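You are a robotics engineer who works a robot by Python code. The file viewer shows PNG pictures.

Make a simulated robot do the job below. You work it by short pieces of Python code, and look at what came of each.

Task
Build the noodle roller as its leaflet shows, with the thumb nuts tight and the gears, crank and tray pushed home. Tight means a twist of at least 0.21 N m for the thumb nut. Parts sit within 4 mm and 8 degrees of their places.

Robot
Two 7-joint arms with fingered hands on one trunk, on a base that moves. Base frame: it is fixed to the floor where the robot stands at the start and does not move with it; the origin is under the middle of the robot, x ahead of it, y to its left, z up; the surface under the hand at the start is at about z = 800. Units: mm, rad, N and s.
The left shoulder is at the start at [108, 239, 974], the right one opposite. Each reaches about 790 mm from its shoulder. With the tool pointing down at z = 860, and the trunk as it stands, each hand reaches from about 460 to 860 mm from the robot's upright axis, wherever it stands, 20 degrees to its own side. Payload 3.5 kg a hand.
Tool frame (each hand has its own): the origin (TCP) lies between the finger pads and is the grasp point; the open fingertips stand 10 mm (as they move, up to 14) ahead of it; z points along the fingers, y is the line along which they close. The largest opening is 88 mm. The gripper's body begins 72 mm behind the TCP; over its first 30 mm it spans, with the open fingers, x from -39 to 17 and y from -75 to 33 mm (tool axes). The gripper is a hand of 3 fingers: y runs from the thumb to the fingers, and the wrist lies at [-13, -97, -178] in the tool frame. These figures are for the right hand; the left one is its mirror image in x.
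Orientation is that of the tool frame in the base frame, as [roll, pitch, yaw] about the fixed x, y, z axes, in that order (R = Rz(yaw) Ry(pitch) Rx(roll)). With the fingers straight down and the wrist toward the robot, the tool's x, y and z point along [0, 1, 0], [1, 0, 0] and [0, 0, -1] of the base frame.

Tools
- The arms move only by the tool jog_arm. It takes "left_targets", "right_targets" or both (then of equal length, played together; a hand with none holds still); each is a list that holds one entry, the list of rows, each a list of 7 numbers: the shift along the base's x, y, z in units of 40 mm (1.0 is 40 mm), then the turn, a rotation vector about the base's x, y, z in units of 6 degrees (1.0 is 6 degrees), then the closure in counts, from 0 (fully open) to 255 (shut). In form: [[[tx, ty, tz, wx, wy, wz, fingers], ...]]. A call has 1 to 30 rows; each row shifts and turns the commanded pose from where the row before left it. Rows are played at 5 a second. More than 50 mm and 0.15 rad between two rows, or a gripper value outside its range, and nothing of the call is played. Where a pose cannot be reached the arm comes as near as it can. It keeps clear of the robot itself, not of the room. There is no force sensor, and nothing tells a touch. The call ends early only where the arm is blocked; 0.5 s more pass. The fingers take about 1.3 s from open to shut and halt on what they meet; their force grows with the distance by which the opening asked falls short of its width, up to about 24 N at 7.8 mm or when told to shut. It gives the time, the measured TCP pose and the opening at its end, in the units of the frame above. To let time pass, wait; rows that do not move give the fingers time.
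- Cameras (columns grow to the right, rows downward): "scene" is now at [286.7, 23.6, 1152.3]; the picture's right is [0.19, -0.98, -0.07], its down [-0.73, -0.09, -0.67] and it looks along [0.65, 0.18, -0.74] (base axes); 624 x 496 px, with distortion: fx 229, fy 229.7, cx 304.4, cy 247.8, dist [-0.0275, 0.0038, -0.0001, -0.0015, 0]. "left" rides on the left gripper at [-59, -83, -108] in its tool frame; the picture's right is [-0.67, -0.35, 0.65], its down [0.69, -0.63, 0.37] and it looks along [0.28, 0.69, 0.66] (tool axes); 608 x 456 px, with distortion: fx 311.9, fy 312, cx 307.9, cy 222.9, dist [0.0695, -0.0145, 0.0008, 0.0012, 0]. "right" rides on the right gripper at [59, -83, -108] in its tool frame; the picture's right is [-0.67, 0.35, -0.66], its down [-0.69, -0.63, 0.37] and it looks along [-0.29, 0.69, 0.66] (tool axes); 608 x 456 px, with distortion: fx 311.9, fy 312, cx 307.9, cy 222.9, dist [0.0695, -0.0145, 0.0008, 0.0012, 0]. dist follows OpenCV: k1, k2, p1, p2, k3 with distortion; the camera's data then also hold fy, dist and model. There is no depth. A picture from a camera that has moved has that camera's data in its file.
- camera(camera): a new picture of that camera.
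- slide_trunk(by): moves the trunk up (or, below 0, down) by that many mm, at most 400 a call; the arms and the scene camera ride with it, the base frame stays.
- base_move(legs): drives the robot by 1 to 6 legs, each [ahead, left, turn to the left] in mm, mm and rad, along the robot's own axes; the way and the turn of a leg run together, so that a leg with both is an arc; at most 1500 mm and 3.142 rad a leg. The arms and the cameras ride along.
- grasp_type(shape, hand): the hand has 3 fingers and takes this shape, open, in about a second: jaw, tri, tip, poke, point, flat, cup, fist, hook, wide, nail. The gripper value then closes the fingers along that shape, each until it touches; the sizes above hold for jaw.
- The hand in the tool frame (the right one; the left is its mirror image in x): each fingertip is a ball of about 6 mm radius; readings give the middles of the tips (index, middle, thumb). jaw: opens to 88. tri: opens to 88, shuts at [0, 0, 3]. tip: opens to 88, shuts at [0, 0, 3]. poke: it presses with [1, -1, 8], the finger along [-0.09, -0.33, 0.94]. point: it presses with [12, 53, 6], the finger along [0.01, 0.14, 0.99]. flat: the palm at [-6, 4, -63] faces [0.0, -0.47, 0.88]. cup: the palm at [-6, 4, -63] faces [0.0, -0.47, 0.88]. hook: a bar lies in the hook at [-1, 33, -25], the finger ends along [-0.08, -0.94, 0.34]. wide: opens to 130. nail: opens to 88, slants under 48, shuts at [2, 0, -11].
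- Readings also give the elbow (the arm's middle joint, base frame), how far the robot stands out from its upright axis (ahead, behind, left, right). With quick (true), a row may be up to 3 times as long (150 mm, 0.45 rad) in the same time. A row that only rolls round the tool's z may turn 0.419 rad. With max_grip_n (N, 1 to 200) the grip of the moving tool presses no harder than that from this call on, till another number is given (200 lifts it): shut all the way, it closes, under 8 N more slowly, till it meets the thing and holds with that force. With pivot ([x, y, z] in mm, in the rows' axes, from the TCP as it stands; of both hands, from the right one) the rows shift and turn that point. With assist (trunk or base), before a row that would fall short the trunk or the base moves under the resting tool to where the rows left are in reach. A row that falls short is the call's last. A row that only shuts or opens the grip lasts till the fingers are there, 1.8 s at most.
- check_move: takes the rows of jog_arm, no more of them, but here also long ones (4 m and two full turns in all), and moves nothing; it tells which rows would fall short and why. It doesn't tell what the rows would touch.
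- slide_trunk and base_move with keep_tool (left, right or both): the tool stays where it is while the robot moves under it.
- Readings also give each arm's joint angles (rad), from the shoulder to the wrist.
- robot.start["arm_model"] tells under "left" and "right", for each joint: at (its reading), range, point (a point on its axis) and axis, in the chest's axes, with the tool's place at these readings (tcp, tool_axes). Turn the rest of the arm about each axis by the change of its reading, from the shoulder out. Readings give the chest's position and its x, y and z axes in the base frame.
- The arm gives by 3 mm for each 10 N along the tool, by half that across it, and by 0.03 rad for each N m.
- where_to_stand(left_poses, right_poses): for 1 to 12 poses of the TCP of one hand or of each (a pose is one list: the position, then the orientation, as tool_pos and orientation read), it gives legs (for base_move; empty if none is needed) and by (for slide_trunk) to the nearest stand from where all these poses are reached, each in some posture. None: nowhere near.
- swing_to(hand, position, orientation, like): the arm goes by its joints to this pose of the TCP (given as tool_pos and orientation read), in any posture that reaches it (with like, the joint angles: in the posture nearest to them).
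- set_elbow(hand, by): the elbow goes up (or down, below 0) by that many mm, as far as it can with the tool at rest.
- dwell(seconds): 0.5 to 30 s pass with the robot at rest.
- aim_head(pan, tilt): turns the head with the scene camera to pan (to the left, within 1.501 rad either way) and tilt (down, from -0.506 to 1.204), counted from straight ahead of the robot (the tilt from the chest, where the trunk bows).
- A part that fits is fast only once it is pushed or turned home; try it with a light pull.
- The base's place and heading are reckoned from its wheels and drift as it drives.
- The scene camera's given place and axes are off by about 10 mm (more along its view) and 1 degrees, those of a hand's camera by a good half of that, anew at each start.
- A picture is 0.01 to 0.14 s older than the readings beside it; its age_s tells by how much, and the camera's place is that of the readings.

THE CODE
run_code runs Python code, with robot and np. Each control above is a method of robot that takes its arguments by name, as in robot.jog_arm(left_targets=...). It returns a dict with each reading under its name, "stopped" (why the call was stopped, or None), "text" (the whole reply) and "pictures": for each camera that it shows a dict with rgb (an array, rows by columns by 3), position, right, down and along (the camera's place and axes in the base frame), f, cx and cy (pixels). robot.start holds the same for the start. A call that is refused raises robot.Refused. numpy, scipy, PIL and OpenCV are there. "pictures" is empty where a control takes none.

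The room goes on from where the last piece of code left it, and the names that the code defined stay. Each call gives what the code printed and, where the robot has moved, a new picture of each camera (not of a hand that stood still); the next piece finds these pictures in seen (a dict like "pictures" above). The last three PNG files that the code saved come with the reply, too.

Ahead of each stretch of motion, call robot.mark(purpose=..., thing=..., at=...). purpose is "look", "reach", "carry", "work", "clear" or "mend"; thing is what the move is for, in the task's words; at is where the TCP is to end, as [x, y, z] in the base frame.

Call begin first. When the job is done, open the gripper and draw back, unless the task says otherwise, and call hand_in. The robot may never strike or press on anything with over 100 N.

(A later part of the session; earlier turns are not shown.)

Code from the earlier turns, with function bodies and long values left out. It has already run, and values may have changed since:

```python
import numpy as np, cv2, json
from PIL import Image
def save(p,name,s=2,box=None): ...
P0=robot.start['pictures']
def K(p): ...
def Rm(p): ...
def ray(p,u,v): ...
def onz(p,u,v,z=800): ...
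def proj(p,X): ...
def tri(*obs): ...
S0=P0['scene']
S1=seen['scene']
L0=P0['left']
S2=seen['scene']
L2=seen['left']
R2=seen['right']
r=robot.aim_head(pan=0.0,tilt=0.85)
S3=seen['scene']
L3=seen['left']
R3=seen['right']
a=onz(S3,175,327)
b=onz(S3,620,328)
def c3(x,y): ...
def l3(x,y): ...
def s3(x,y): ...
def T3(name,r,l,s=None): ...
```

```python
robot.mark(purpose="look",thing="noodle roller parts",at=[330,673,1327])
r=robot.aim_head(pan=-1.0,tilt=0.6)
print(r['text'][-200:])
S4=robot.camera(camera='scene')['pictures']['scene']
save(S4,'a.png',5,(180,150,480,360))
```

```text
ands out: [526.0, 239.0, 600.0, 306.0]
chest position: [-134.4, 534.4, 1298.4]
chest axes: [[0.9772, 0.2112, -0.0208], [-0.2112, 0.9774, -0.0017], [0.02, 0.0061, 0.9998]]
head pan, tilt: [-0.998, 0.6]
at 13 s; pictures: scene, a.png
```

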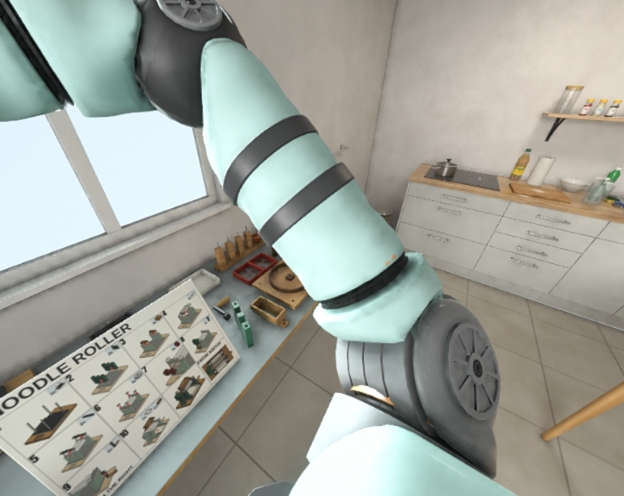

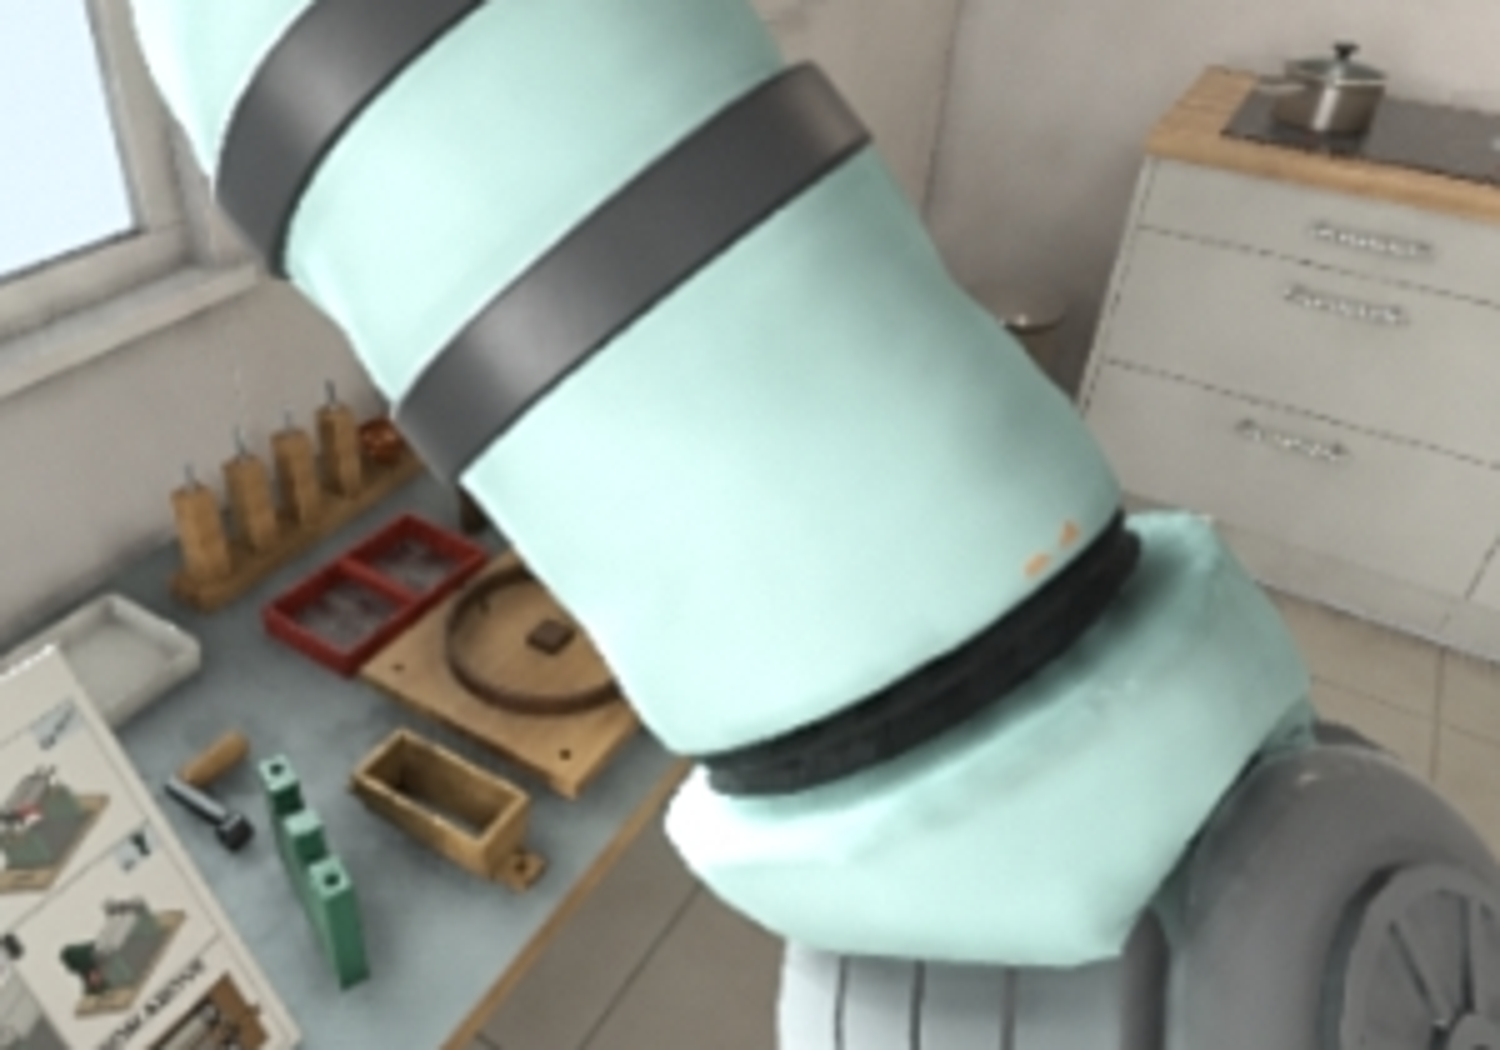

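```python
print(cv2.__version__)
import scipy,os; print(scipy.__version__, os.cpu_count())
from scipy.spatial.transform import Rotation as Rot
TH=0.207
EU=np.array([np.cos(TH),np.sin(TH),0]);EV=np.array([-np.sin(TH),np.cos(TH),0]);EZ=np.array([0,0,1.])
RT=np.array([EU,EV,EZ])   # base->table
def tt(X): return np.array(X,float)@RT.T
def tb(U): return np.array(U,float)@RT
print('leg foot',tt(onz(S3,245,375,0)),tt(onz(S3,541,376,0)),'robot',tt([-115.9,536.4,0]))
for z in (200,300,400): print('base front',z,tt(onz(S3,300,394,z)),tt(onz(S3,228,402,z)),tt(onz(S3,372,402,z)),tt(onz(S3,193,462,z)),tt(onz(S3,410,462,z)))
def warp_plane(p,O,ax,ay,w,h,res):
    xs,ys=np.meshgrid(np.arange(int(w/res))*res,np.arange(int(h/res))*res)
    X=O+xs[...,None]*ax+ys[...,None]*ay
    c=(X.reshape(-1,3)-np.array(p['position']))@Rm(p).T
    x=c[:,0]/np.maximum(c[:,2],1e-3);y=c[:,1]/np.maximum(c[:,2],1e-3);r2=x*x+y*y
    k1,k2,p1,p2,k3=p['dist'];f=1+k1*r2+k2*r2*r2
    u=p['f']*(x*f+2*p1*x*y+p2*(r2+2*x*x))+p['cx'];v=p['fy']*(y*f+p1*(r2+2*y*y)+2*p2*x*y)+p['cy']
    bad=(c[:,2]<1)|(r2>4.5);u[bad]=-10;v[bad]=-10
    mu=u.reshape(xs.shape).astype(np.float32);mv=v.reshape(xs.shape).astype(np.float32)
    return cv2.remap(p['rgb'],mu,mv,cv2.INTER_CUBIC),mu,mv
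LO=tb([585,670,1085]);lax=-EV;lay=tb([-146,0,-266]);lay/=np.linalg.norm(lay)
ims=[warp_plane(p,LO,lax,lay,470,350,0.6)[0] for p in (L0,L2,R3,S0,S1,S3)]
Image.fromarray(np.vstack([np.hstack(ims[:2]),np.hstack(ims[2:4]),np.hstack(ims[4:])])).save('a.png')
```

```text
4.12.0
1.16.1 2
leg foot [375.11 897.39   0.  ] [ 365.19 -861.43    0.  ] robot [ -3.18 548.77   0.  ]
base front 200 [256.69 570.8  200.  ] [220.18 912.42 200.  ] [224.48 226.86 200.  ] [   4.48 1013.83  200.  ] [  9.32 102.64 200.  ]
base front 300 [243.8  569.29 300.  ] [210.12 884.5  300.  ] [214.08 251.94 300.  ] [ 11.1  978.07 300.  ] [ 15.56 137.33 300.  ]
base front 400 [230.92 567.78 400.  ] [200.06 856.58 400.  ] [203.69 277.02 400.  ] [ 17.71 942.31 400.  ] [ 21.8  172.01 400.  ]
at 13 s; pictures: a.png
```

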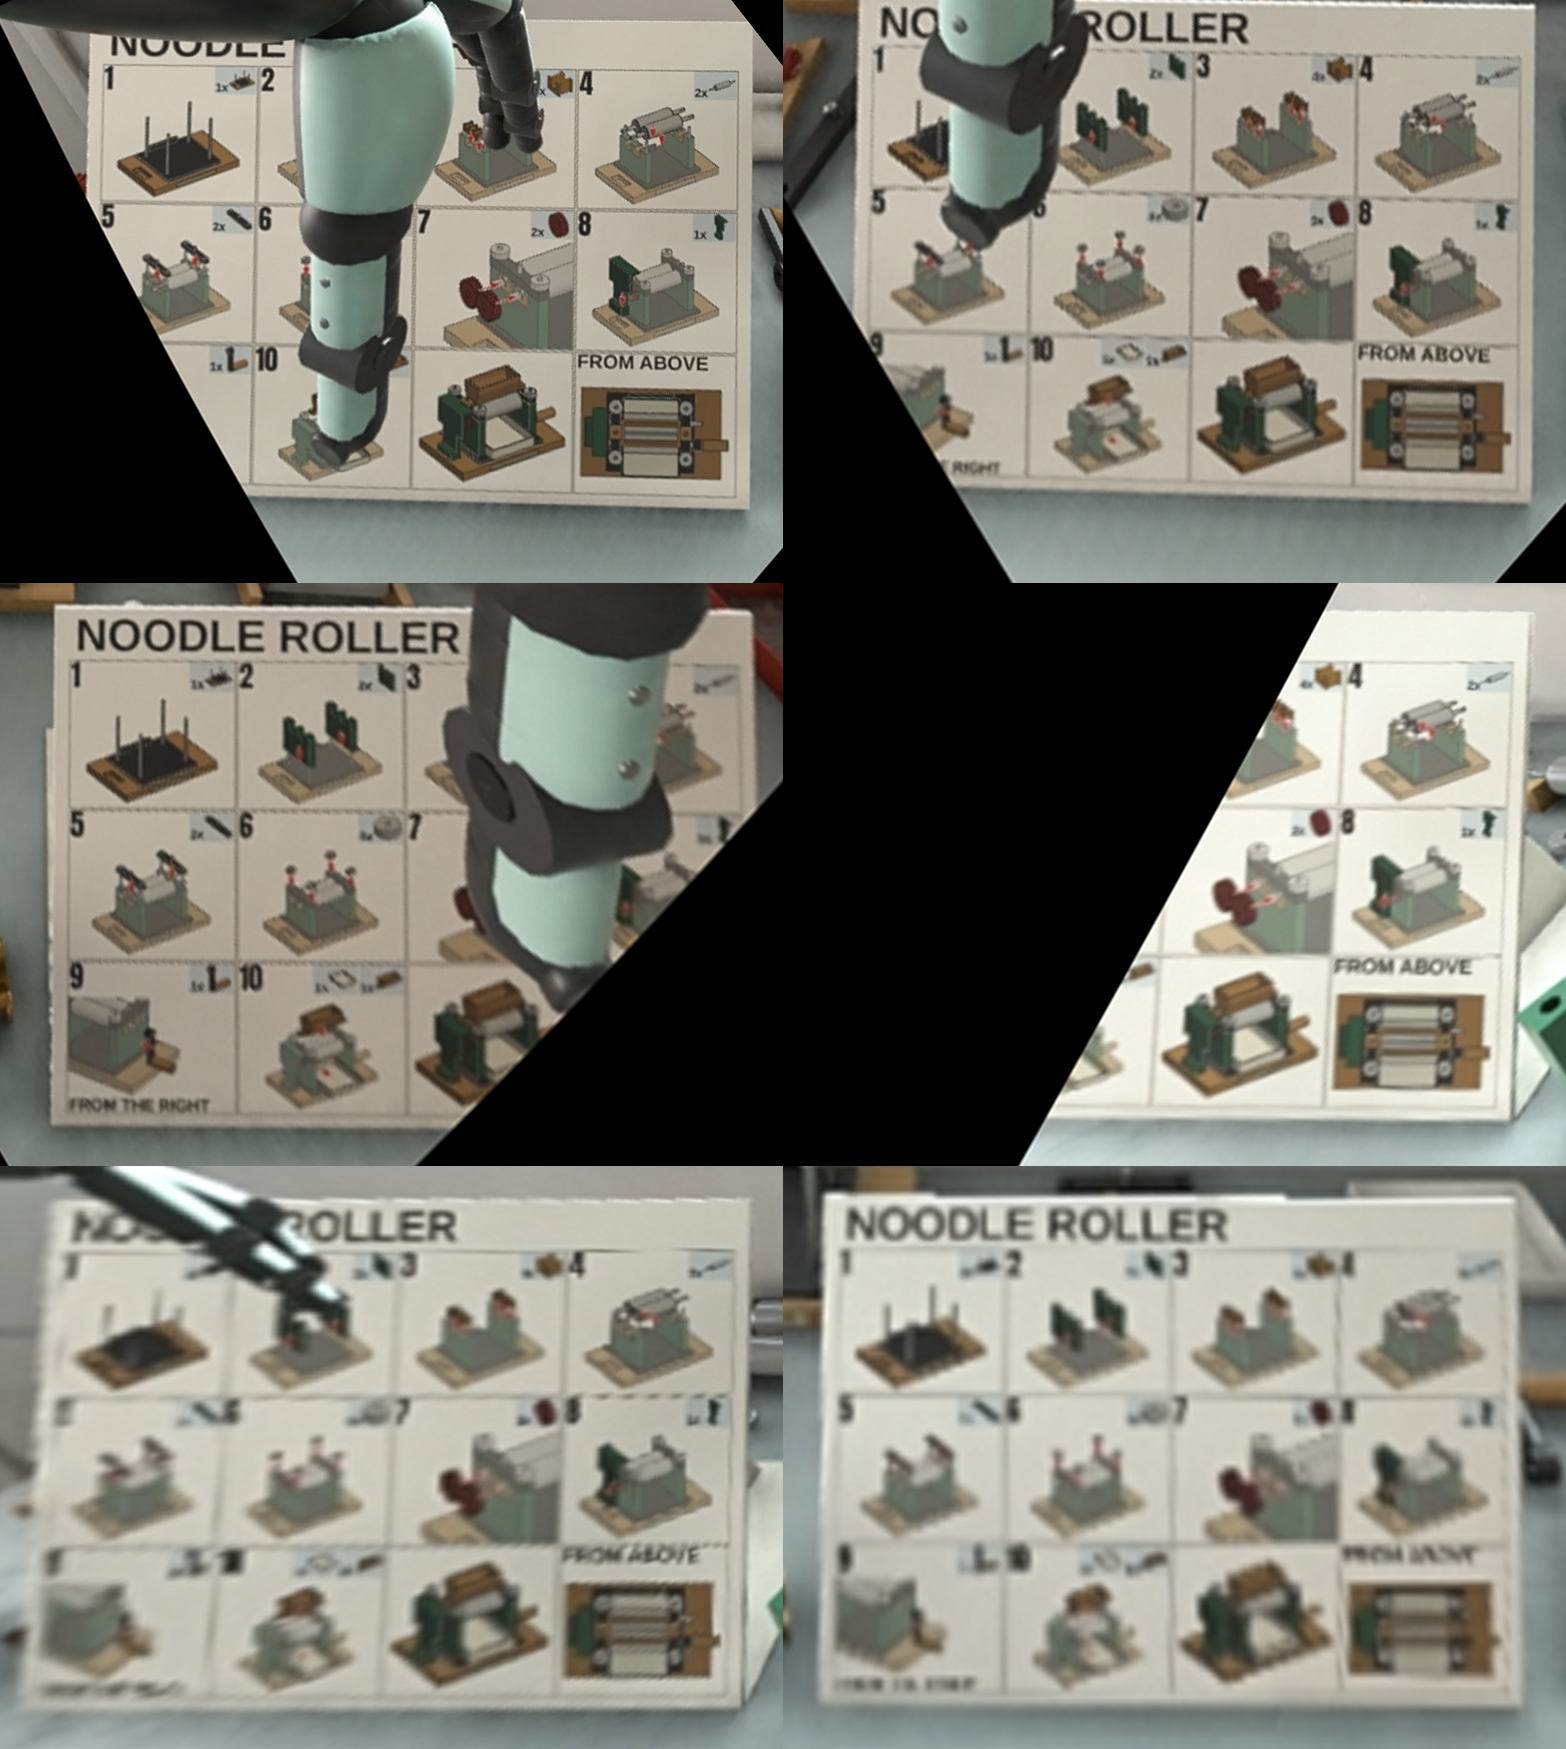

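```python
w=warp_plane(L0,LO,lax,lay,470,350,0.15)[0]
Image.fromarray(w[1380:2000,1620:3000]).save('a.png')
Image.fromarray(w[260:1420,1620:3000]).save('b.png')
w=warp_plane(R3,LO,lax,lay,470,350,0.15)[0]
Image.fromarray(w[880:2180,240:1700]).save('c.png')
```

```text
at 13 s; pictures: a.png, b.png, c.png
```

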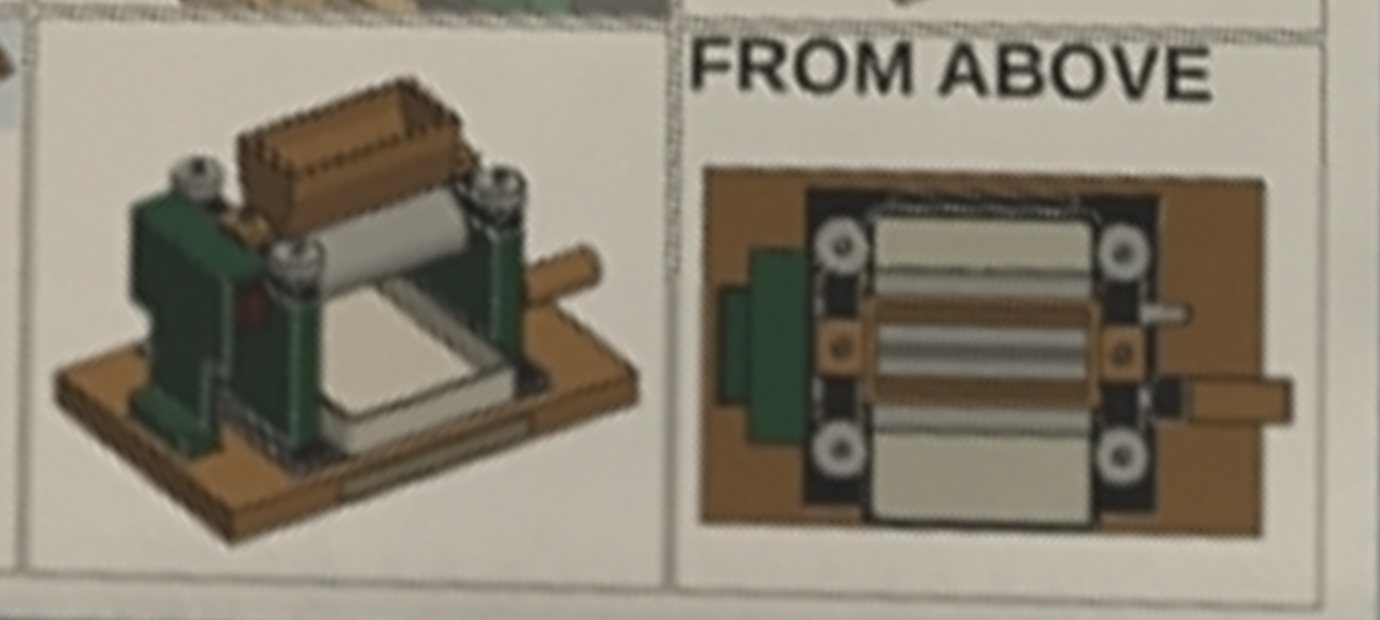

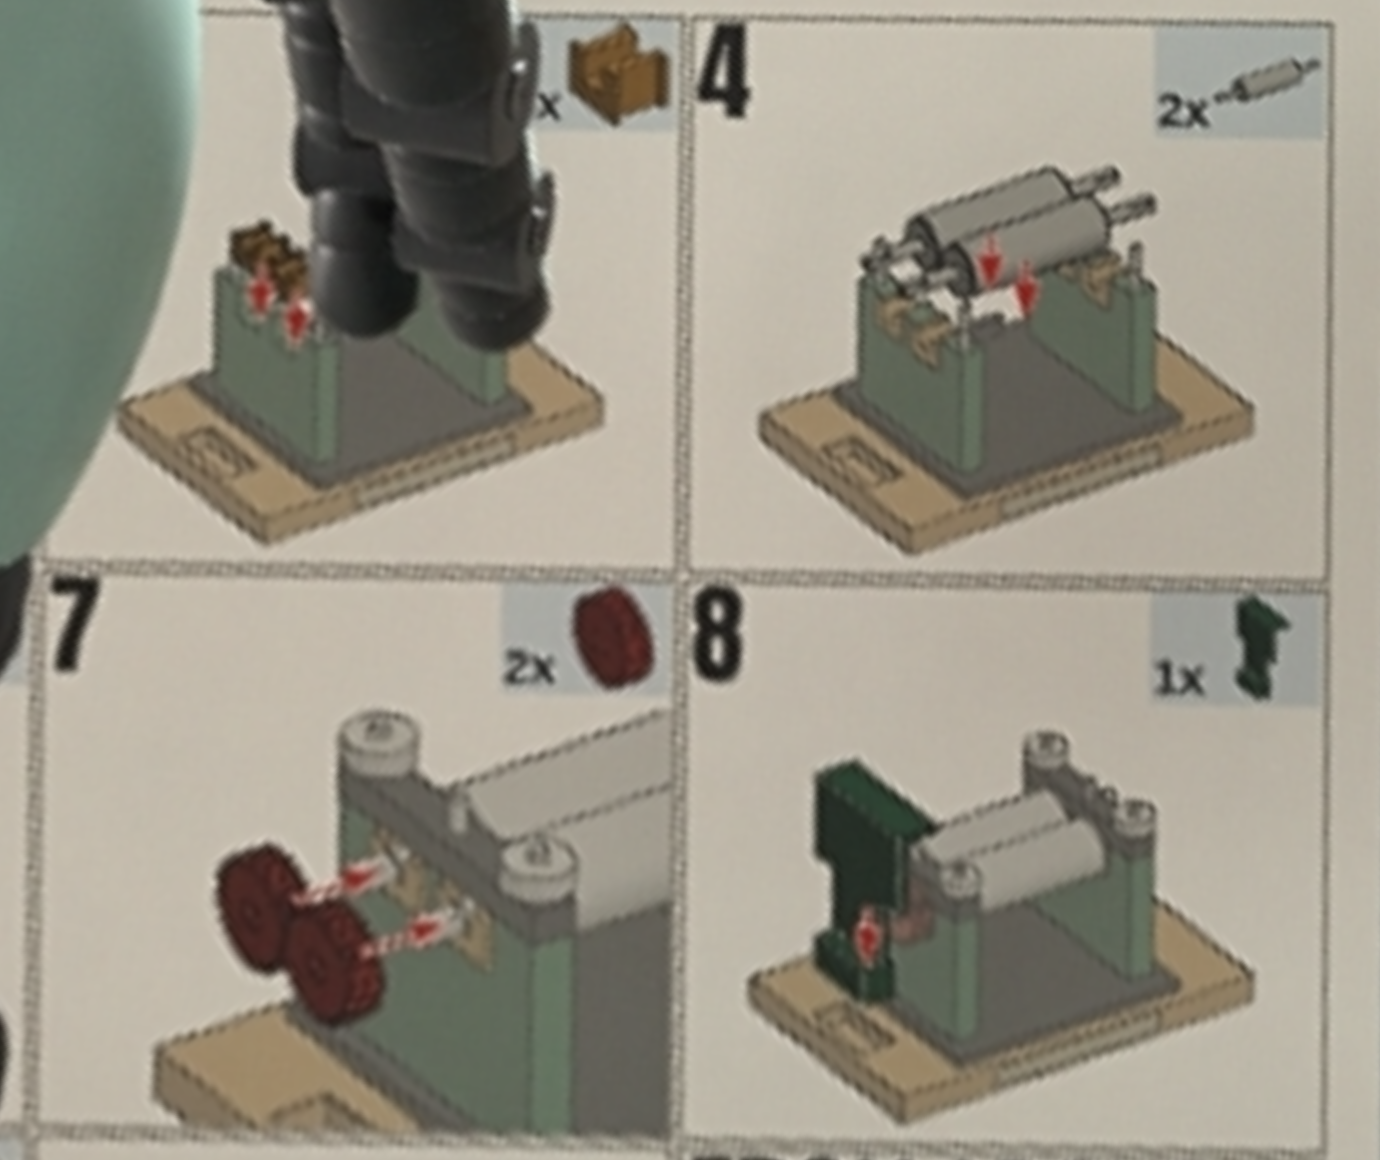

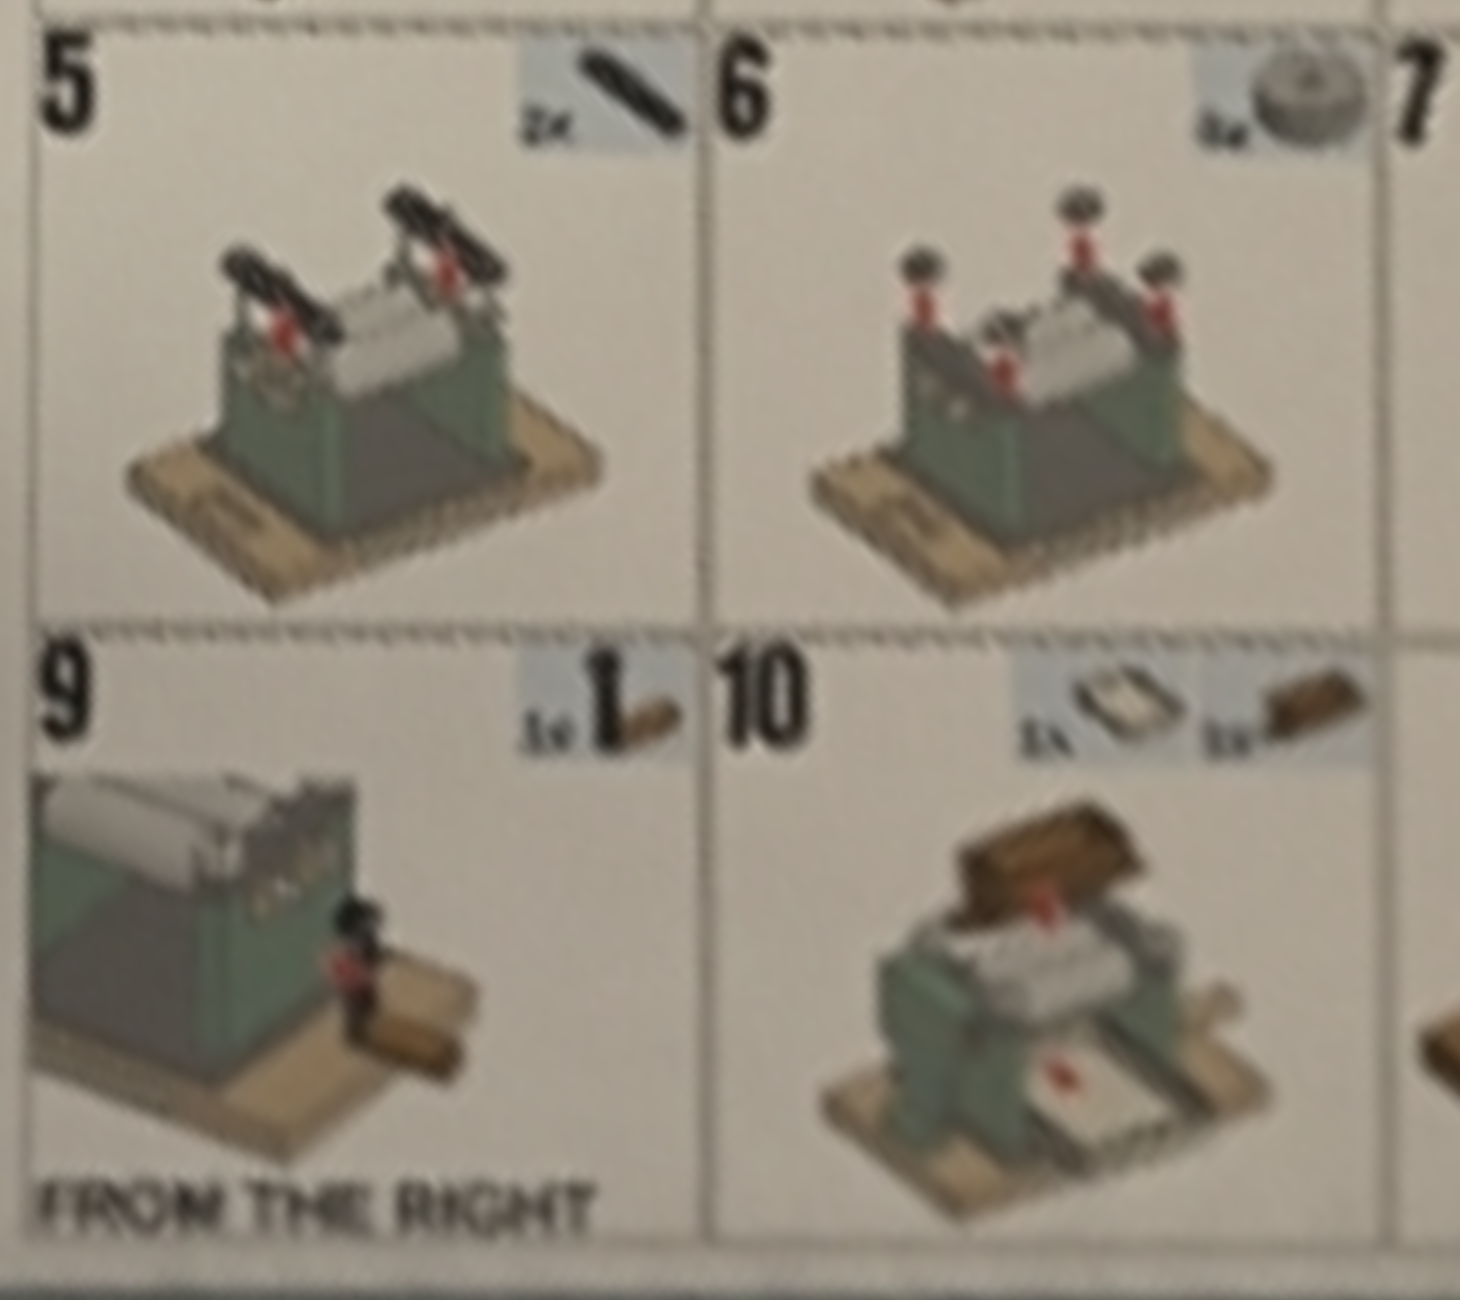

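```python
src=r'''
import scipy.sparse as sp, scipy.sparse.linalg as spl
from PIL import ImageDraw
CAMS=['scene','left','right']
def Rz(a): c,s=np.cos(a),np.sin(a); return np.array([[c,-s,0],[s,c,0],[0,0,1.]])
def Rx(a): c,s=np.cos(a),np.sin(a); return np.array([[1,0,0],[0,c,-s],[0,s,c]])
def Ry(a): c,s=np.cos(a),np.sin(a); return np.array([[c,0,s],[0,1,0],[-s,0,c]])
def EXP(w): return Rot.from_rotvec(w).as_matrix()
def LOG(R): return Rot.from_matrix(R).as_rotvec()
def orth(R):
    U,_,V=np.linalg.svd(R);return U@V
def addpic(p,cam,stand,name=None,rd=None):
    d=dict(rgb=p['rgb'],cam=cam,stand=stand,Rn=orth(Rm(p).T),tn=np.array(p['position'],float),f=p['f'],fy=p['fy'],cx=p['cx'],cy=p['cy'],dist=np.array(p['dist'],float),d=np.zeros(6),name=name or str(len(DB)),rd=rd,id=len(DB))
    d['g']=cv2.cvtColor(p['rgb'],cv2.COLOR_RGB2GRAY).astype(np.float32)
    DB.append(d);return d['id']
def sR(s): return Rz(ST[s][2]-TH)   # odom->map
def st(s): return np.array([ST[s][0],ST[s][1],0.])
def o2m(X,s=None):
    s=len(ST)-1 if s is None else s
    return (np.array(X,float)-SC[s])@sR(s).T+st(s)+SC[s]@RT.T
def m2o(X,s=None):
    s=len(ST)-1 if s is None else s
    return (np.array(X,float)-st(s)-SC[s]@RT.T)@sR(s)+SC[s]
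def C(i):
    d=DB[i];e=MT[d['cam']]+d['d'];R=sR(d['stand'])@d['Rn']@EXP(e[3:]);t=o2m(d['tn']+d['Rn']@e[:3],d['stand'])
    return dict(rgb=d['rgb'],position=t,right=R[:,0],down=R[:,1],along=R[:,2],f=d['f'],fy=d['fy'],cx=d['cx'],cy=d['cy'],dist=d['dist'])
def dproj(d,c):
    z=np.maximum(c[...,2],1e-3);x=c[...,0]/z;y=c[...,1]/z;r2=x*x+y*y
    k1,k2,p1,p2,k3=d['dist'];f=1+k1*r2+k2*r2*r2
    o=np.stack([d['f']*(x*f+2*p1*x*y+p2*(r2+2*x*x))+d['cx'],d['fy']*(y*f+p1*(r2+2*y*y)+2*p2*x*y)+d['cy']],-1)
    o[(c[...,2]<1)|(r2>5)]=-999
    return o
def pj(p,X): return dproj(p,(np.array(X,float)-p['position'])@Rm(p).T)
def rays(p,uv):
    x=cv2.undistortPointsIter(np.array(uv,float).reshape(-1,1,2),K(p),np.array(p['dist'],float),None,None,(3,30,1e-9))[:,0]
    d=np.c_[x,np.ones(len(x))]@Rm(p);return d/np.linalg.norm(d,axis=1)[:,None]
def BA(iters=4,verbose=True,active=None):
    L=[l for l in LM if len(l['obs'])>=2 and not l.get('dead')]
    oi=np.array([i for l in L for i in l['obs']]);ol=np.array([k for k,l in enumerate(L) for i in l['obs']]);ou=np.array([l['obs'][i] for l in L for i in l['obs']],float)
    sg=np.array([l.get('sig',0.35) for l in L])[ol]
    nI=len(DB);nS=len(ST);o_s=18;o_i=o_s+3*nS;o_p=o_i+6*nI;N=o_p+3*len(L)
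    X=np.array([l['X'] for l in L])
    for it in range(iters+1):
        rows=[];cols=[];vals=[];res=[];n=0;E=np.zeros((len(oi),2))
        for i in np.unique(oi):
            m=np.where(oi==i)[0];d=DB[i];p=C(i);R=Rm(p);Xi=X[ol[m]];c=(Xi-p['position'])@R.T
            u=dproj(d,c);e=u-ou[m];E[m]=e
            Jc=np.stack([(dproj(d,c+np.eye(3)[k]*1e-2)-u)/1e-2 for k in range(3)],-1)
            w=1/sg[m]/np.sqrt(1+(np.linalg.norm(e,axis=1)/sg[m]/2.5)**2);w[np.abs(e).max(1)>200]=0
            Jc=Jc*w[:,None,None];JX=Jc@R
            cx=np.zeros((len(m),3,3));cx[:,0,1]=-c[:,2];cx[:,0,2]=c[:,1];cx[:,1,0]=c[:,2];cx[:,1,2]=-c[:,0];cx[:,2,0]=-c[:,1];cx[:,2,1]=c[:,0]
            Jm=np.concatenate([-Jc,Jc@cx],-1)
            s=d['stand'];q=Xi-(st(s)+SC[s]@RT.T);rot=np.c_[-q[:,1],q[:,0],0*q[:,0]]
            Js=-np.concatenate([JX[:,:,:2],JX@rot[:,:,None]],-1)
            J=np.concatenate([Jm,Js,Jm,JX],-1)
            cc=np.concatenate([np.tile(np.r_[CAMS.index(d['cam'])*6+np.arange(6),o_s+3*s+np.arange(3),o_i+6*i+np.arange(6)],(len(m),1)),o_p+3*ol[m][:,None]+np.arange(3)],1)
            rr=n+np.arange(2*len(m)).reshape(-1,2);n+=2*len(m)
            rows.append(np.repeat(rr[:,:,None],18,2).ravel());cols.append(np.repeat(cc[:,None,:],2,1).ravel());vals.append(J.ravel());res.append((e*w[:,None]).ravel())
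        if it==iters:break
        def pr(c,v,r):
            nonlocal n
            rows.append(np.full(len(c),n));cols.append(np.array(c));vals.append(np.array(v,float));res.append(np.array([r]));n+=1
        for k,cn in enumerate(CAMS):
            s_=np.array([8,8,12,.015,.015,.015])*(1 if cn=='scene' else .55)
            for j in range(6): pr([6*k+j],[1/s_[j]],MT[cn][j]/s_[j])
            if cn in MPRI:
                A,b=MPRI[cn]
                for a_,b_ in zip(A,b): pr(6*k+np.arange(6),a_,a_@MT[cn]-b_)
        for s in range(nS):
            s_=np.array([30,30,.03])
            for j in range(3):
                if s==GAUGE[0]: pr([o_s+3*s+j],[100/s_[j]*30],(ST[s][j]-GAUGE[1][j])*100/s_[j]*30)
                else: pr([o_s+3*s+j],[1/s_[j]],0.)
        for i,d in enumerate(DB):
            s_=np.array([.5,.5,.5,.0015,.0015,.0015])*d.get('ns',1.5 if d['cam']=='scene' else 1)
            for j in range(6): pr([o_i+6*i+j],[1/s_[j]],d['d'][j]/s_[j])
        rr=n+np.arange(3*len(L));n+=3*len(L);rows.append(rr);cols.append(o_p+np.arange(3*len(L)));vals.append(np.full(3*len(L),1/30.));res.append(np.zeros(3*len(L)))
        J=sp.csr_matrix((np.concatenate(vals),(np.concatenate(rows),np.concatenate(cols))),shape=(n,N));r=np.concatenate(res)
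        H=(J.T@J).tocsr();g=J.T@r
        A=H[:o_p,:o_p].toarray();B=H[:o_p,o_p:];D=H[o_p:,o_p:].tobsr(blocksize=(3,3))
        D.sort_indices();Di=sp.bsr_matrix((np.linalg.inv(D.data),D.indices,D.indptr),shape=D.shape).tocsr()
        BD=B@Di;S=A-(BD@B.T).toarray();dc=-np.linalg.solve(S,g[:o_p]-BD@g[o_p:]);dp=-Di@(g[o_p:]+B.T@dc)
        for k,cn in enumerate(CAMS): MT[cn]=MT[cn]+dc[6*k:6*k+6]
        for s in range(nS): ST[s]=ST[s]+dc[o_s+3*s:o_s+3*s+3]
        for i,d in enumerate(DB): d['d']=d['d']+dc[o_i+6*i:o_i+6*i+6]
        X=X+dp.reshape(-1,3)
    for l,x in zip(L,X): l['X']=x
    en=np.linalg.norm(E,axis=1)
    sd=np.sqrt(np.diag(np.linalg.inv(S)))
    BAI.update(L=L,oi=oi,ol=ol,en=en,sg=sg,sd=sd)
    if verbose:
        print('BA',len(L),'pts',len(oi),'obs median',np.median(en).round(2))
        for k,cn in enumerate(CAMS): print(cn,MT[cn][:3],np.degrees(MT[cn][3:]),'sd',sd[6*k:6*k+3],np.degrees(sd[6*k+3:6*k+6]))
        s=nS-1;print('stand',s,ST[s][:2],np.degrees(ST[s][2]).round(2),'sd',sd[o_s+3*s:o_s+3*s+2])
def prune(th=4):
    b=BAI;k=0
    for i,l,e,s in zip(b['oi'],b['ol'],b['en'],b['sg']):
        l=b['L'][l]
        if e>th*s and not l.get('manual'):
            if i==l['ref']: l['dead']=True
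            else: l['obs'].pop(i,None)
            k+=1
    return k
def imstat(ids):
    b=BAI
    for i in ids:
        m=b['oi']==i
        print(i,DB[i]['name'],DB[i]['cam'],m.sum(),np.median(b['en'][m]).round(2) if m.any() else None,DB[i]['d'][:3],np.degrees(DB[i]['d'][3:]))
def seed(i,O,n,inside,maxn=150,mask=None,tag='',q=0.01,md=7):
    p=C(i);g=cv2.GaussianBlur(DB[i]['g'],(0,0),1.0);h,w=g.shape
    uu,vv=np.meshgrid(np.arange(0,w,4),np.arange(0,h,4));d=rays(p,np.c_[uu.ravel(),vv.ravel()]);t=((O-p['position'])@n)/(d@n);X=p['position']+d*t[:,None]
    m=(inside(X)&(t>0)).reshape(uu.shape).astype(np.uint8);m=cv2.resize(m,(w,h),interpolation=cv2.INTER_NEAREST)
    m[:9]=0;m[-9:]=0;m[:,:9]=0;m[:,-9:]=0
    if DB[i]['cam'] in HMASK: m[HMASK[DB[i]['cam']]>0]=0
    if mask is not None: m[mask>0]=0
    pts=cv2.goodFeaturesToTrack(g,maxn,q,md,mask=m,blockSize=7)
    if pts is None: return 0
    pts=pts[:,0].astype(float);d=rays(p,pts);t=((O-p['position'])@n)/(d@n)
    for uv,x in zip(pts,p['position']+d*t[:,None]): LM.append(dict(X=x,n=np.array(n,float),ref=i,obs={i:uv},tag=tag))
    return len(pts)
def track(i,win=6,tags=None,th=0.85,hw=7,redo=False,shift=(0,0)):
    p=C(i);g=DB[i]['g'];h,w=g.shape;cc={};k=0;out=[]
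    gs=cv2.GaussianBlur(g,(0,0),0.7)
    hm=HMASK.get(DB[i]['cam'])
    for l in LM:
        if l.get('dead') or l.get('off') or l['ref']==i or (i in l['obs'] and not redo) or l.get('manual') or (tags and l['tag'] not in tags): continue
        r=l['ref']
        if r not in cc: cc[r]=(C(r),{})
        pr,bl=cc[r]
        d0=rays(pr,[l['obs'][r]])[0];X=pr['position']+d0*((l['X']-pr['position'])@d0)
        u=pj(p,X[None])[0];u0=u.copy();u=u+shift
        if not(hw+2<u[0]<w-hw-3 and hw+2<u[1]<h-hw-3):continue
        if hm is not None and hm[int(u[1]),int(u[0])]: continue
        vd=p['position']-X;vd/=np.linalg.norm(vd)
        if vd@l['n']*np.sign(-d0@l['n'])<0.25: continue
        dd=rays(p,u0+np.array([[1,0],[0,1.]]));Y=p['position']+dd*(((X-p['position'])@l['n'])/(dd@l['n']))[:,None]
        A=(pj(pr,Y)-pj(pr,X[None])).T;sv=np.linalg.svd(A)[1]
        if sv[0]>3.2 or sv[1]<0.38 or sv[0]/sv[1]>2.8: continue
        sc=np.sqrt(sv[0]*sv[1]);hh=int(round(np.clip(hw/sc,hw*0.8,hw*2)))
        sb=round(max(0.7*sc,0.4)*4)/4
        if sb not in bl: bl[sb]=cv2.GaussianBlur(DB[r]['g'],(0,0),sb)
        M=np.c_[A,l['obs'][r]-A@[hh,hh]]
        T=cv2.warpAffine(bl[sb],M,(2*hh+1,2*hh+1),flags=cv2.INTER_CUBIC|cv2.WARP_INVERSE_MAP,borderMode=cv2.BORDER_REPLICATE)
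        S=cv2.getRectSubPix(gs,(2*(hh+win)+1,)*2,(float(round(u[0])),float(round(u[1]))))
        R=cv2.matchTemplate(S,T,cv2.TM_CCOEFF_NORMED);y,x=np.unravel_index(R.argmax(),R.shape)
        if R[y,x]<th or min(x,y)==0 or max(x,y)==2*win: continue
        gx=(R[y,x+1]-R[y,x-1])/2;gy=(R[y+1,x]-R[y-1,x])/2;hxx=R[y,x+1]+R[y,x-1]-2*R[y,x];hyy=R[y+1,x]+R[y-1,x]-2*R[y,x];hxy=(R[y+1,x+1]+R[y-1,x-1]-R[y+1,x-1]-R[y-1,x+1])/4
        Hh=np.array([[hxx,hxy],[hxy,hyy]]);ev=np.linalg.eigvalsh(-Hh)
        if ev[0]<0.012: continue
        s=-np.linalg.solve(Hh,[gx,gy])
        if np.abs(s).max()>1: continue
        l['obs'][i]=np.round(u)+[x-win,y-win]+s;k+=1;out.append(np.r_[u0,l['obs'][i]-u0])
    TRK['out']=np.array(out)
    return k
def view(i,name,box=None,s=2,pts=None,lines=None,grid=True,lm=False,gain=1.0,gamma=1.0):
    p=C(i) if not isinstance(i,dict) else i;h,w=p['rgb'].shape[:2];box=box or (0,0,w,h);x0,y0,x1,y1=[int(b) for b in box]
    rgb=p['rgb']
    if gain!=1 or gamma!=1: rgb=(np.clip(rgb/255.*gain,0,1)**gamma*255).astype(np.uint8)
    im=Image.fromarray(rgb).crop((x0,y0,x1,y1)).resize((int((x1-x0)*s),int((y1-y0)*s)),Image.BICUBIC);dr=ImageDraw.Draw(im)
    f=lambda u:((u[0]-x0+.5)*s-.5,(u[1]-y0+.5)*s-.5)
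    if grid:
        stp=10 if s>=6 else 20 if s>=3 else 50
        for x in range(-(-x0//stp)*stp,x1,stp): a=f((x,y0))[0];dr.line([(a,0),(a,8)],fill='yellow');dr.text((a+2,8),str(x),fill='yellow')
        for y in range(-(-y0//stp)*stp,y1,stp): a=f((x0,y))[1];dr.line([(0,a),(8,a)],fill='yellow');dr.text((10,a-5),str(y),fill='yellow')
    if pts is not None:
        for u in pj(p,np.atleast_2d(pts)): a,b=f(u);dr.ellipse([a-2,b-2,a+2,b+2],outline='red')
    for k,Lx in enumerate(lines or []):
        col='red'
        if isinstance(Lx,tuple): Lx,col=Lx
        U=pj(p,np.array(Lx,float))
        if (U>-900).all(): dr.line([f(u) for u in U],fill=col)
    if lm:
        for l in LM:
            if i in l['obs'] and len(l['obs'])>1 and not l.get('dead'): a,b=f(l['obs'][i]);dr.ellipse([a-2,b-2,a+2,b+2],outline='lime')
    if name: im.save(name)
    return im
def TR(*obs):
    return tri(*[(C(i),u,v) for i,u,v in obs])
def man(tag,*obs,sig=0.7):
    X,_=TR(*obs);LM.append(dict(X=X,n=EZ,ref=obs[0][0],obs={i:np.array([u,v],float) for i,u,v in obs},tag=tag,manual=True,sig=sig));return LM[-1]
'''
open('vis.py','w').write(src);exec(src)
DB=[];LM=[];BAI={};TRK={};MPRI={};HMASK={}
MT={c:np.zeros(6) for c in CAMS};ST=[np.zeros(3),np.zeros(3)];SC=[np.array([0,0,0.]),np.array([-115.9,536.4,0])];GAUGE=[1,np.zeros(3)]
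for p,c,s,n in [(S0,'scene',0,'S0'),(L0,'left',0,'L0'),(P0['right'],'right',0,'R0'),(S1,'scene',0,'S1'),(S2,'scene',0,'S2'),(L2,'left',0,'L2'),(R2,'right',0,'R2'),(S3,'scene',1,'S3'),(L3,'left',1,'L3'),(R3,'right',1,'R3'),(S4,'scene',1,'S4')]: addpic(p,c,s,n)
m=np.zeros((456,608),np.uint8)
cv2.fillPoly(m,[np.array([(0,185),(60,160),(190,138),(305,195),(305,225),(280,240),(245,228),(285,265),(290,295),(330,325),(360,340),(392,385),(388,420),(360,420),(290,385),(235,355),(140,305),(0,456)])],255)
HMASK['left']=m;HMASK['right']=m[:,::-1].copy()
LOm=tt(LO);ln=np.cross(tt(lax),tt(lay));ln*=np.sign(ln[2])
insL=lambda X:(X[:,1]>232)&(X[:,1]<640)&(X[:,2]>812)&(X[:,2]<1055)
print(seed(7,LOm,ln,insL,120,tag='leaf',md=5),seed(5,LOm,ln,insL,150,tag='leaf'),seed(9,LOm,ln,insL,150,tag='leaf'))
for i in range(len(DB)):
    k=track(i,win=16);print(i,DB[i]['name'],k,np.median(TRK['out'][:,2:],0) if k else '')
BA(8);print(prune(6));BA(4);imstat(range(len(DB)))
```

```text
93 144 124
0 S0 111 [-3.91 11.23]
1 L0 88 [5.8  1.85]
2 R0 0 
3 S1 255 [-2.12  9.58]
4 S2 269 [-3.2   7.37]
5 L2 132 [ -6.89 -11.4 ]
6 R2 0 
7 S3 240 [-3.69  5.94]
8 L3 0 
9 R3 102 [-7.26  5.41]
10 S4 308 [-5.51  4.52]
BA 343 pts 1848 obs median 0.08
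scene [ 4.22 -0.08  4.22] [0.95 0.67 0.05] sd [1.02 1.4  1.23] [0.09 0.13 0.13]
left [-0.44  1.02  0.61] [-0.49  0.23 -0.27] sd [1.38 1.39 1.4 ] [0.14 0.11 0.15]
right [ 1.4  -4.86  9.32] [ 0.1   0.51 -0.14] sd [1.44 1.45 1.44] [0.16 0.13 0.15]
stand 1 [-0.  0.] 0.0 sd [0.01 0.01]
31
BA 335 pts 1809 obs median 0.08
scene [4.34 0.31 4.72] [0.94 0.7  0.06] sd [1.02 1.4  1.23] [0.09 0.13 0.13]
left [-0.1   1.2   1.21] [-0.47  0.24 -0.26] sd [1.38 1.39 1.41] [0.14 0.11 0.15]
right [ 1.21 -4.63  9.95] [ 0.07  0.53 -0.12] sd [1.45 1.46 1.44] [0.16 0.13 0.15]
stand 1 [-0.  0.] 0.0 sd [0.01 0.01]
0 S0 scene 110 0.08 [ 0.42 -0.05  0.18] [0.05 0.01 0.06]
1 L0 left 82 0.07 [-0.2   0.42 -0.31] [-0.07  0.02 -0.04]
2 R0 right 0 None [0. 0. 0.] [0. 0. 0.]
3 S1 scene 253 0.08 [-0.35 -0.1   0.07] [-0.02  0.03 -0.06]
4 S2 scene 266 0.08 [-0.08  0.08  0.  ] [-0.02 -0.01 -0.03]
5 L2 left 267 0.07 [ 0.19 -0.4   0.32] [ 0.06 -0.01  0.03]
6 R2 right 0 None [0. 0. 0.] [0. 0. 0.]
7 S3 scene 328 0.08 [ 0.11  0.23 -0.06] [-0.04 -0.02 -0.06]
8 L3 left 0 None [0. 0. 0.] [0. 0. 0.]
9 R3 right 200 0.06 [ 0.02 -0.06  0.06] [ 0.    0.02 -0.  ]
10 S4 scene 303 0.08 [-0.06 -0.15 -0.19] [ 0.05 -0.    0.08]
at 13 s; pictures: none, as the robot has not moved
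```

```python
box=lambda u0,u1,v0,v1:(lambda X:(X[:,0]>u0)&(X[:,0]<u1)&(X[:,1]>v0)&(X[:,1]<v1))
for i in (2,6,0): print(seed(i,np.array([0,0,818.]),EZ,box(400,800,-600,-10),100,tag='mill',q=0.005))
for i in (9,8): print(seed(i,np.array([0,0,820.]),EZ,box(690,930,620,960),60,tag='board',q=0.002))
wall=lambda X:(X[:,2]>900)&(X[:,2]<2200)&(np.abs(X[:,1])<2000)
for i in (7,4,8,9,5): print(seed(i,np.array([950.,0,0]),np.array([-1.,0,0]),wall,30,tag='wall',q=0.02))
for i in range(len(DB)):
    k=track(i,win=6,tags=['mill','board','wall'],th=0.9);print(i,k,end='; ')
BA(5,False);print(prune(3));BA(3,False);print(prune(2));BA(3);imstat(range(len(DB)))
lp=np.array([l['X'] for l in LM if l['tag']=='leaf' and len(l['obs'])>3 and not l.get('dead')])
c=lp.mean(0);U,s,V=np.linalg.svd(lp-c);print(c,V[2],s/np.sqrt(len(lp)))
for tag in('mill','board','wall'):
    lp=np.array([l['X'] for l in LM if l['tag']==tag and len(l['obs'])>1 and not l.get('dead')]);print(tag,len(lp))
    if tag!='mill':print(lp)
```

```text
100
100
100
60
60
30
30
14
16
9
0 42; 1 0; 2 18; 3 29; 4 38; 5 23; 6 40; 7 87; 8 23; 9 16; 10 14; 39
29
BA 500 pts 2232 obs median 0.08
scene [3.63 1.28 5.9 ] [0.85 0.64 0.04] sd [0.72 1.14 0.93] [0.08 0.1  0.09]
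left [1.06 1.91 2.55] [-0.66  0.29 -0.29] sd [1.15 1.1  1.1 ] [0.11 0.09 0.1 ]
right [-0.52 -4.92 11.3 ] [-0.11  0.51 -0.07] sd [1.13 0.99 0.94] [0.1  0.09 0.11]
stand 1 [0. 0.] 0.0 sd [0.01 0.01]
0 S0 scene 186 0.08 [ 0.21  0.18 -0.05] [0.09 0.01 0.01]
1 L0 left 82 0.07 [-0.34  0.53 -0.93] [-0.09  0.03 -0.06]
2 R0 right 48 0.11 [-0.05 -0.18  0.94] [ 0.02  0.03 -0.02]
3 S1 scene 280 0.09 [-0.16 -0.1   0.07] [-0.03  0.01 -0.05]
4 S2 scene 292 0.09 [-0.14  0.05  0.13] [-0.02 -0.02 -0.03]
5 L2 left 287 0.07 [ 0.29 -0.38  0.75] [ 0.06 -0.01  0.02]
6 R2 right 65 0.14 [ 0.17  0.13 -0.66] [-0.09 -0.    0.02]
7 S3 scene 401 0.09 [ 0.21  0.08 -0.05] [-0.02 -0.02  0.02]
8 L3 left 35 0.17 [ 0.06 -0.12  0.19] [ 0.   -0.01  0.02]
9 R3 right 241 0.07 [-0.13 -0.01 -0.21] [ 0.07 -0.01 -0.  ]
10 S4 scene 315 0.08 [-0.1  -0.2  -0.08] [-0.01  0.04  0.06]
[506.12 417.21 919.82] [-0.87  0.01  0.5 ] [105.85  74.61   0.21]
mill 112
board 40
[[807.03 891.38 825.55]
 [750.6  847.97 828.37]
 [860.09 890.07 824.11]
 [697.27 777.45 810.93]
 [733.13 689.47 815.32]
 [733.44 819.7  821.18]
 [805.99 870.9  824.89]
 [741.39 663.11 827.57]
 [701.39 765.44 812.92]
 [838.06 862.   825.27]
 [911.68 651.55 832.35]
 [741.45 903.15 821.16]
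 [779.17 831.23 832.03]
 [703.96 836.38 811.45]
 [899.99 831.88 817.72]
 [800.26 842.48 826.32]
 [679.54 875.17 836.49]
 [925.69 897.54 826.07]
 [729.19 768.72 823.68]
 [738.04 800.94 813.37]
 [733.67 897.82 812.82]
 [823.64 898.07 825.52]
 [821.07 865.1  825.33]
 [775.53 863.5  829.85]
 [784.51 900.63 824.52]
 [759.44 637.62 819.56]
 [765.46 653.15 834.82]
 [856.7  888.94 824.28]
 [747.91 659.96 829.46]
 [808.27 871.05 825.38]
 [733.23 689.56 814.98]
 [802.89 894.07 824.87]
 [854.22 870.09 824.71]
 [745.54 849.42 828.51]
 [745.01 902.53 821.52]
 [730.56 728.54 830.97]
 [708.17 705.71 810.87]
 [704.36 746.72 795.21]
 [787.42 847.24 825.66]
 [725.23 849.19 820.94]]
wall 13
[[1000.61  203.11 1116.6 ]
 [1028.17  251.93 1100.05]
 [1031.23 -185.21 1097.16]
 [1009.54 -171.49 1107.46]
 [ 946.71  706.13 1030.88]
 [ 949.09  710.32 1047.88]
 [ 948.46  707.35 1046.67]
 [ 947.75  707.92 1030.19]
 [ 934.68 -244.5  1047.47]
 [1002.82  205.44 1104.09]
 [1005.27  252.46 1100.36]
 [ 961.96 1237.95 1007.75]
 [ 962.92 1238.64 1093.84]]
at 13 s; pictures: none, as the robot has not moved
```

```python
def T3(name,r,l,s=None):
    o=[]
    if r:o.append((9,*(np.array(c3(*r))-.36)))
    if l:o.append((8,*(np.array(l3(*l))-.39)))
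    if s:o.append((7,*(np.array(s3(*s))-.4)))
    X,e=TR(*o);print(name,X,*e);return X
T3('postFL top',(455,147),(243,522),(187,152))
T3('postBL top',(607,80),(123,433),(219,62))
T3('postFR top',(705,388),(530,240),(389,155))
T3('postBR top',(812,299),(371,174),(409,70))
T3('postFL bot',(385,300),(350,673),(220,285))
T3('postBL bot',(530,223),(236,580),(246,197))
T3('postFR bot',(604,499),(613,443))
T3('postBR bot',(724,403),(462,364))
T3('boardFL',(180,232),(290,826),(127,322))
T3('boardBL',(470,110),(108,652),(180,178))
T3('boardBR',(823,457),(548,236),(508,182))
T3('tableBL',(440,72),(63,700),(153,178))
T3('strap pin',(235,510),(637,745),(250,414))
T3('bearing back',(825,598),(783,175))
T3('sill top L front',(888,145),(145,68))
print('frameB',TR((6,362,436),(2,523,452)))
print('tableFL',TR((7,174.5,326),(8,553,335)))
print('frameA holes',TR((0,209.5,244),(5,557,187),(3,392.5,272)),TR((0,155.5,299.5),(5,577.5,215),(3,339.3,311)))
print('nut1',onz(C(8),581.5,56.5,818),'nut2',onz(C(0),142.5,235.5,818))
print('table right back corner',onz(C(6),422,440,805))
for i in (7,): print('edge',onz(C(7),175,326,805),onz(C(7),620,327.5,805))
print(TR((0,94.5,129.5),(3,330.5,163.5),(1,316,0)),TR((9,177.5,236.5),(7,272,211.5)))
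view(6,'a.png',(300,380,480,456),6)
```

```text
postFL top [776.55 828.1  966.89] [0.8 1.1] [0.1 0.4] [-0.4 -0.3]
postBL top [882.73 826.02 970.08] [ 1.3 -0.2] [ 0.2 -0.3] [-0.5  0.5]
postFR top [775.61 678.89 965.96] [0.3 0.9] [-0.2  0.6] [-0.2 -0.4]
postBR top [882.78 676.13 965.73] [1.5 0.6] [0.3 0.6] [-0.6  0. ]
postFL bot [775.64 829.58 834.31] [-1.  -0.4] [0.3 0.7] [ 0.5 -0.5]
postBL bot [881.14 826.94 838.17] [-1.2 -0.5] [-0.   0.1] [ 0.6 -0.2]
postFR bot [774.16 678.95 832.06] [-0.  0.] [-0. -0.]
postBR bot [891.92 673.94 827.03] [-0.5  0.8] [-0.9 -0.4]
boardFL [736.23 902.01 825.68] [ 1.1 -0.6] [ 0.5 -0.2] [-0.3  0.3]
boardBL [926.48 900.75 823.96] [-0.1  0.1] [0.3 0.6] [ 0.1 -0.5]
boardBR [918.39 601.51 825.64] [-0.5  1.6] [-1.5 -0.5] [-0.2 -0.1]
tableBL [954.14 938.79 798.8 ] [-0.4 -0.1] [-0.2 -0.1] [0.2 0. ]
strap pin [640.   782.36 830.  ] [-0.2 -0.1] [0.1 0.2] [ 0.1 -0.2]
bearing back [839.58 537.71 816.54] [-0.3  0.5] [-0.6 -0.2]
sill top L front [ 944.81  711.41 1046.15] [ 3.1 -5.2] [4.5 3. ]
frameB (array([ 509.6 , -592.28,  904.64]), [array([-0. , -1.1]), array([0.5, 1.6])])
tableFL (array([369.28, 942.15, 797.07]), [array([-0.2,  0.3]), array([-0.3, -0.6])])
frameA holes (array([547.07, 116.42, 899.81]), [array([ 0.6, -0.9]), array([0.7, 1.2]), array([ 0.1, -0.2])]) (array([466.09, 158.95, 903.29]), [array([  7. , -13.2]), array([22.3, 21.2]), array([  7.1, -10.3])])
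nut1 [718.8  547.03 818.  ] nut2 [670.81 337.42 818.  ]
table right back corner [ 577.78 -964.84  805.  ]
edge [367.04 935.79 805.  ] [ 357.12 -469.18  805.  ]
(array([ 591.24,  215.24, 1063.22]), [array([-0.2,  0.3]), array([0.2, 0.4]), array([-1. , -1.1])]) (array([ 591.01,  634.23, 1068.25]), [array([-0., -0.]), array([ 0., -0.])])
at 13 s; pictures: a.png
```

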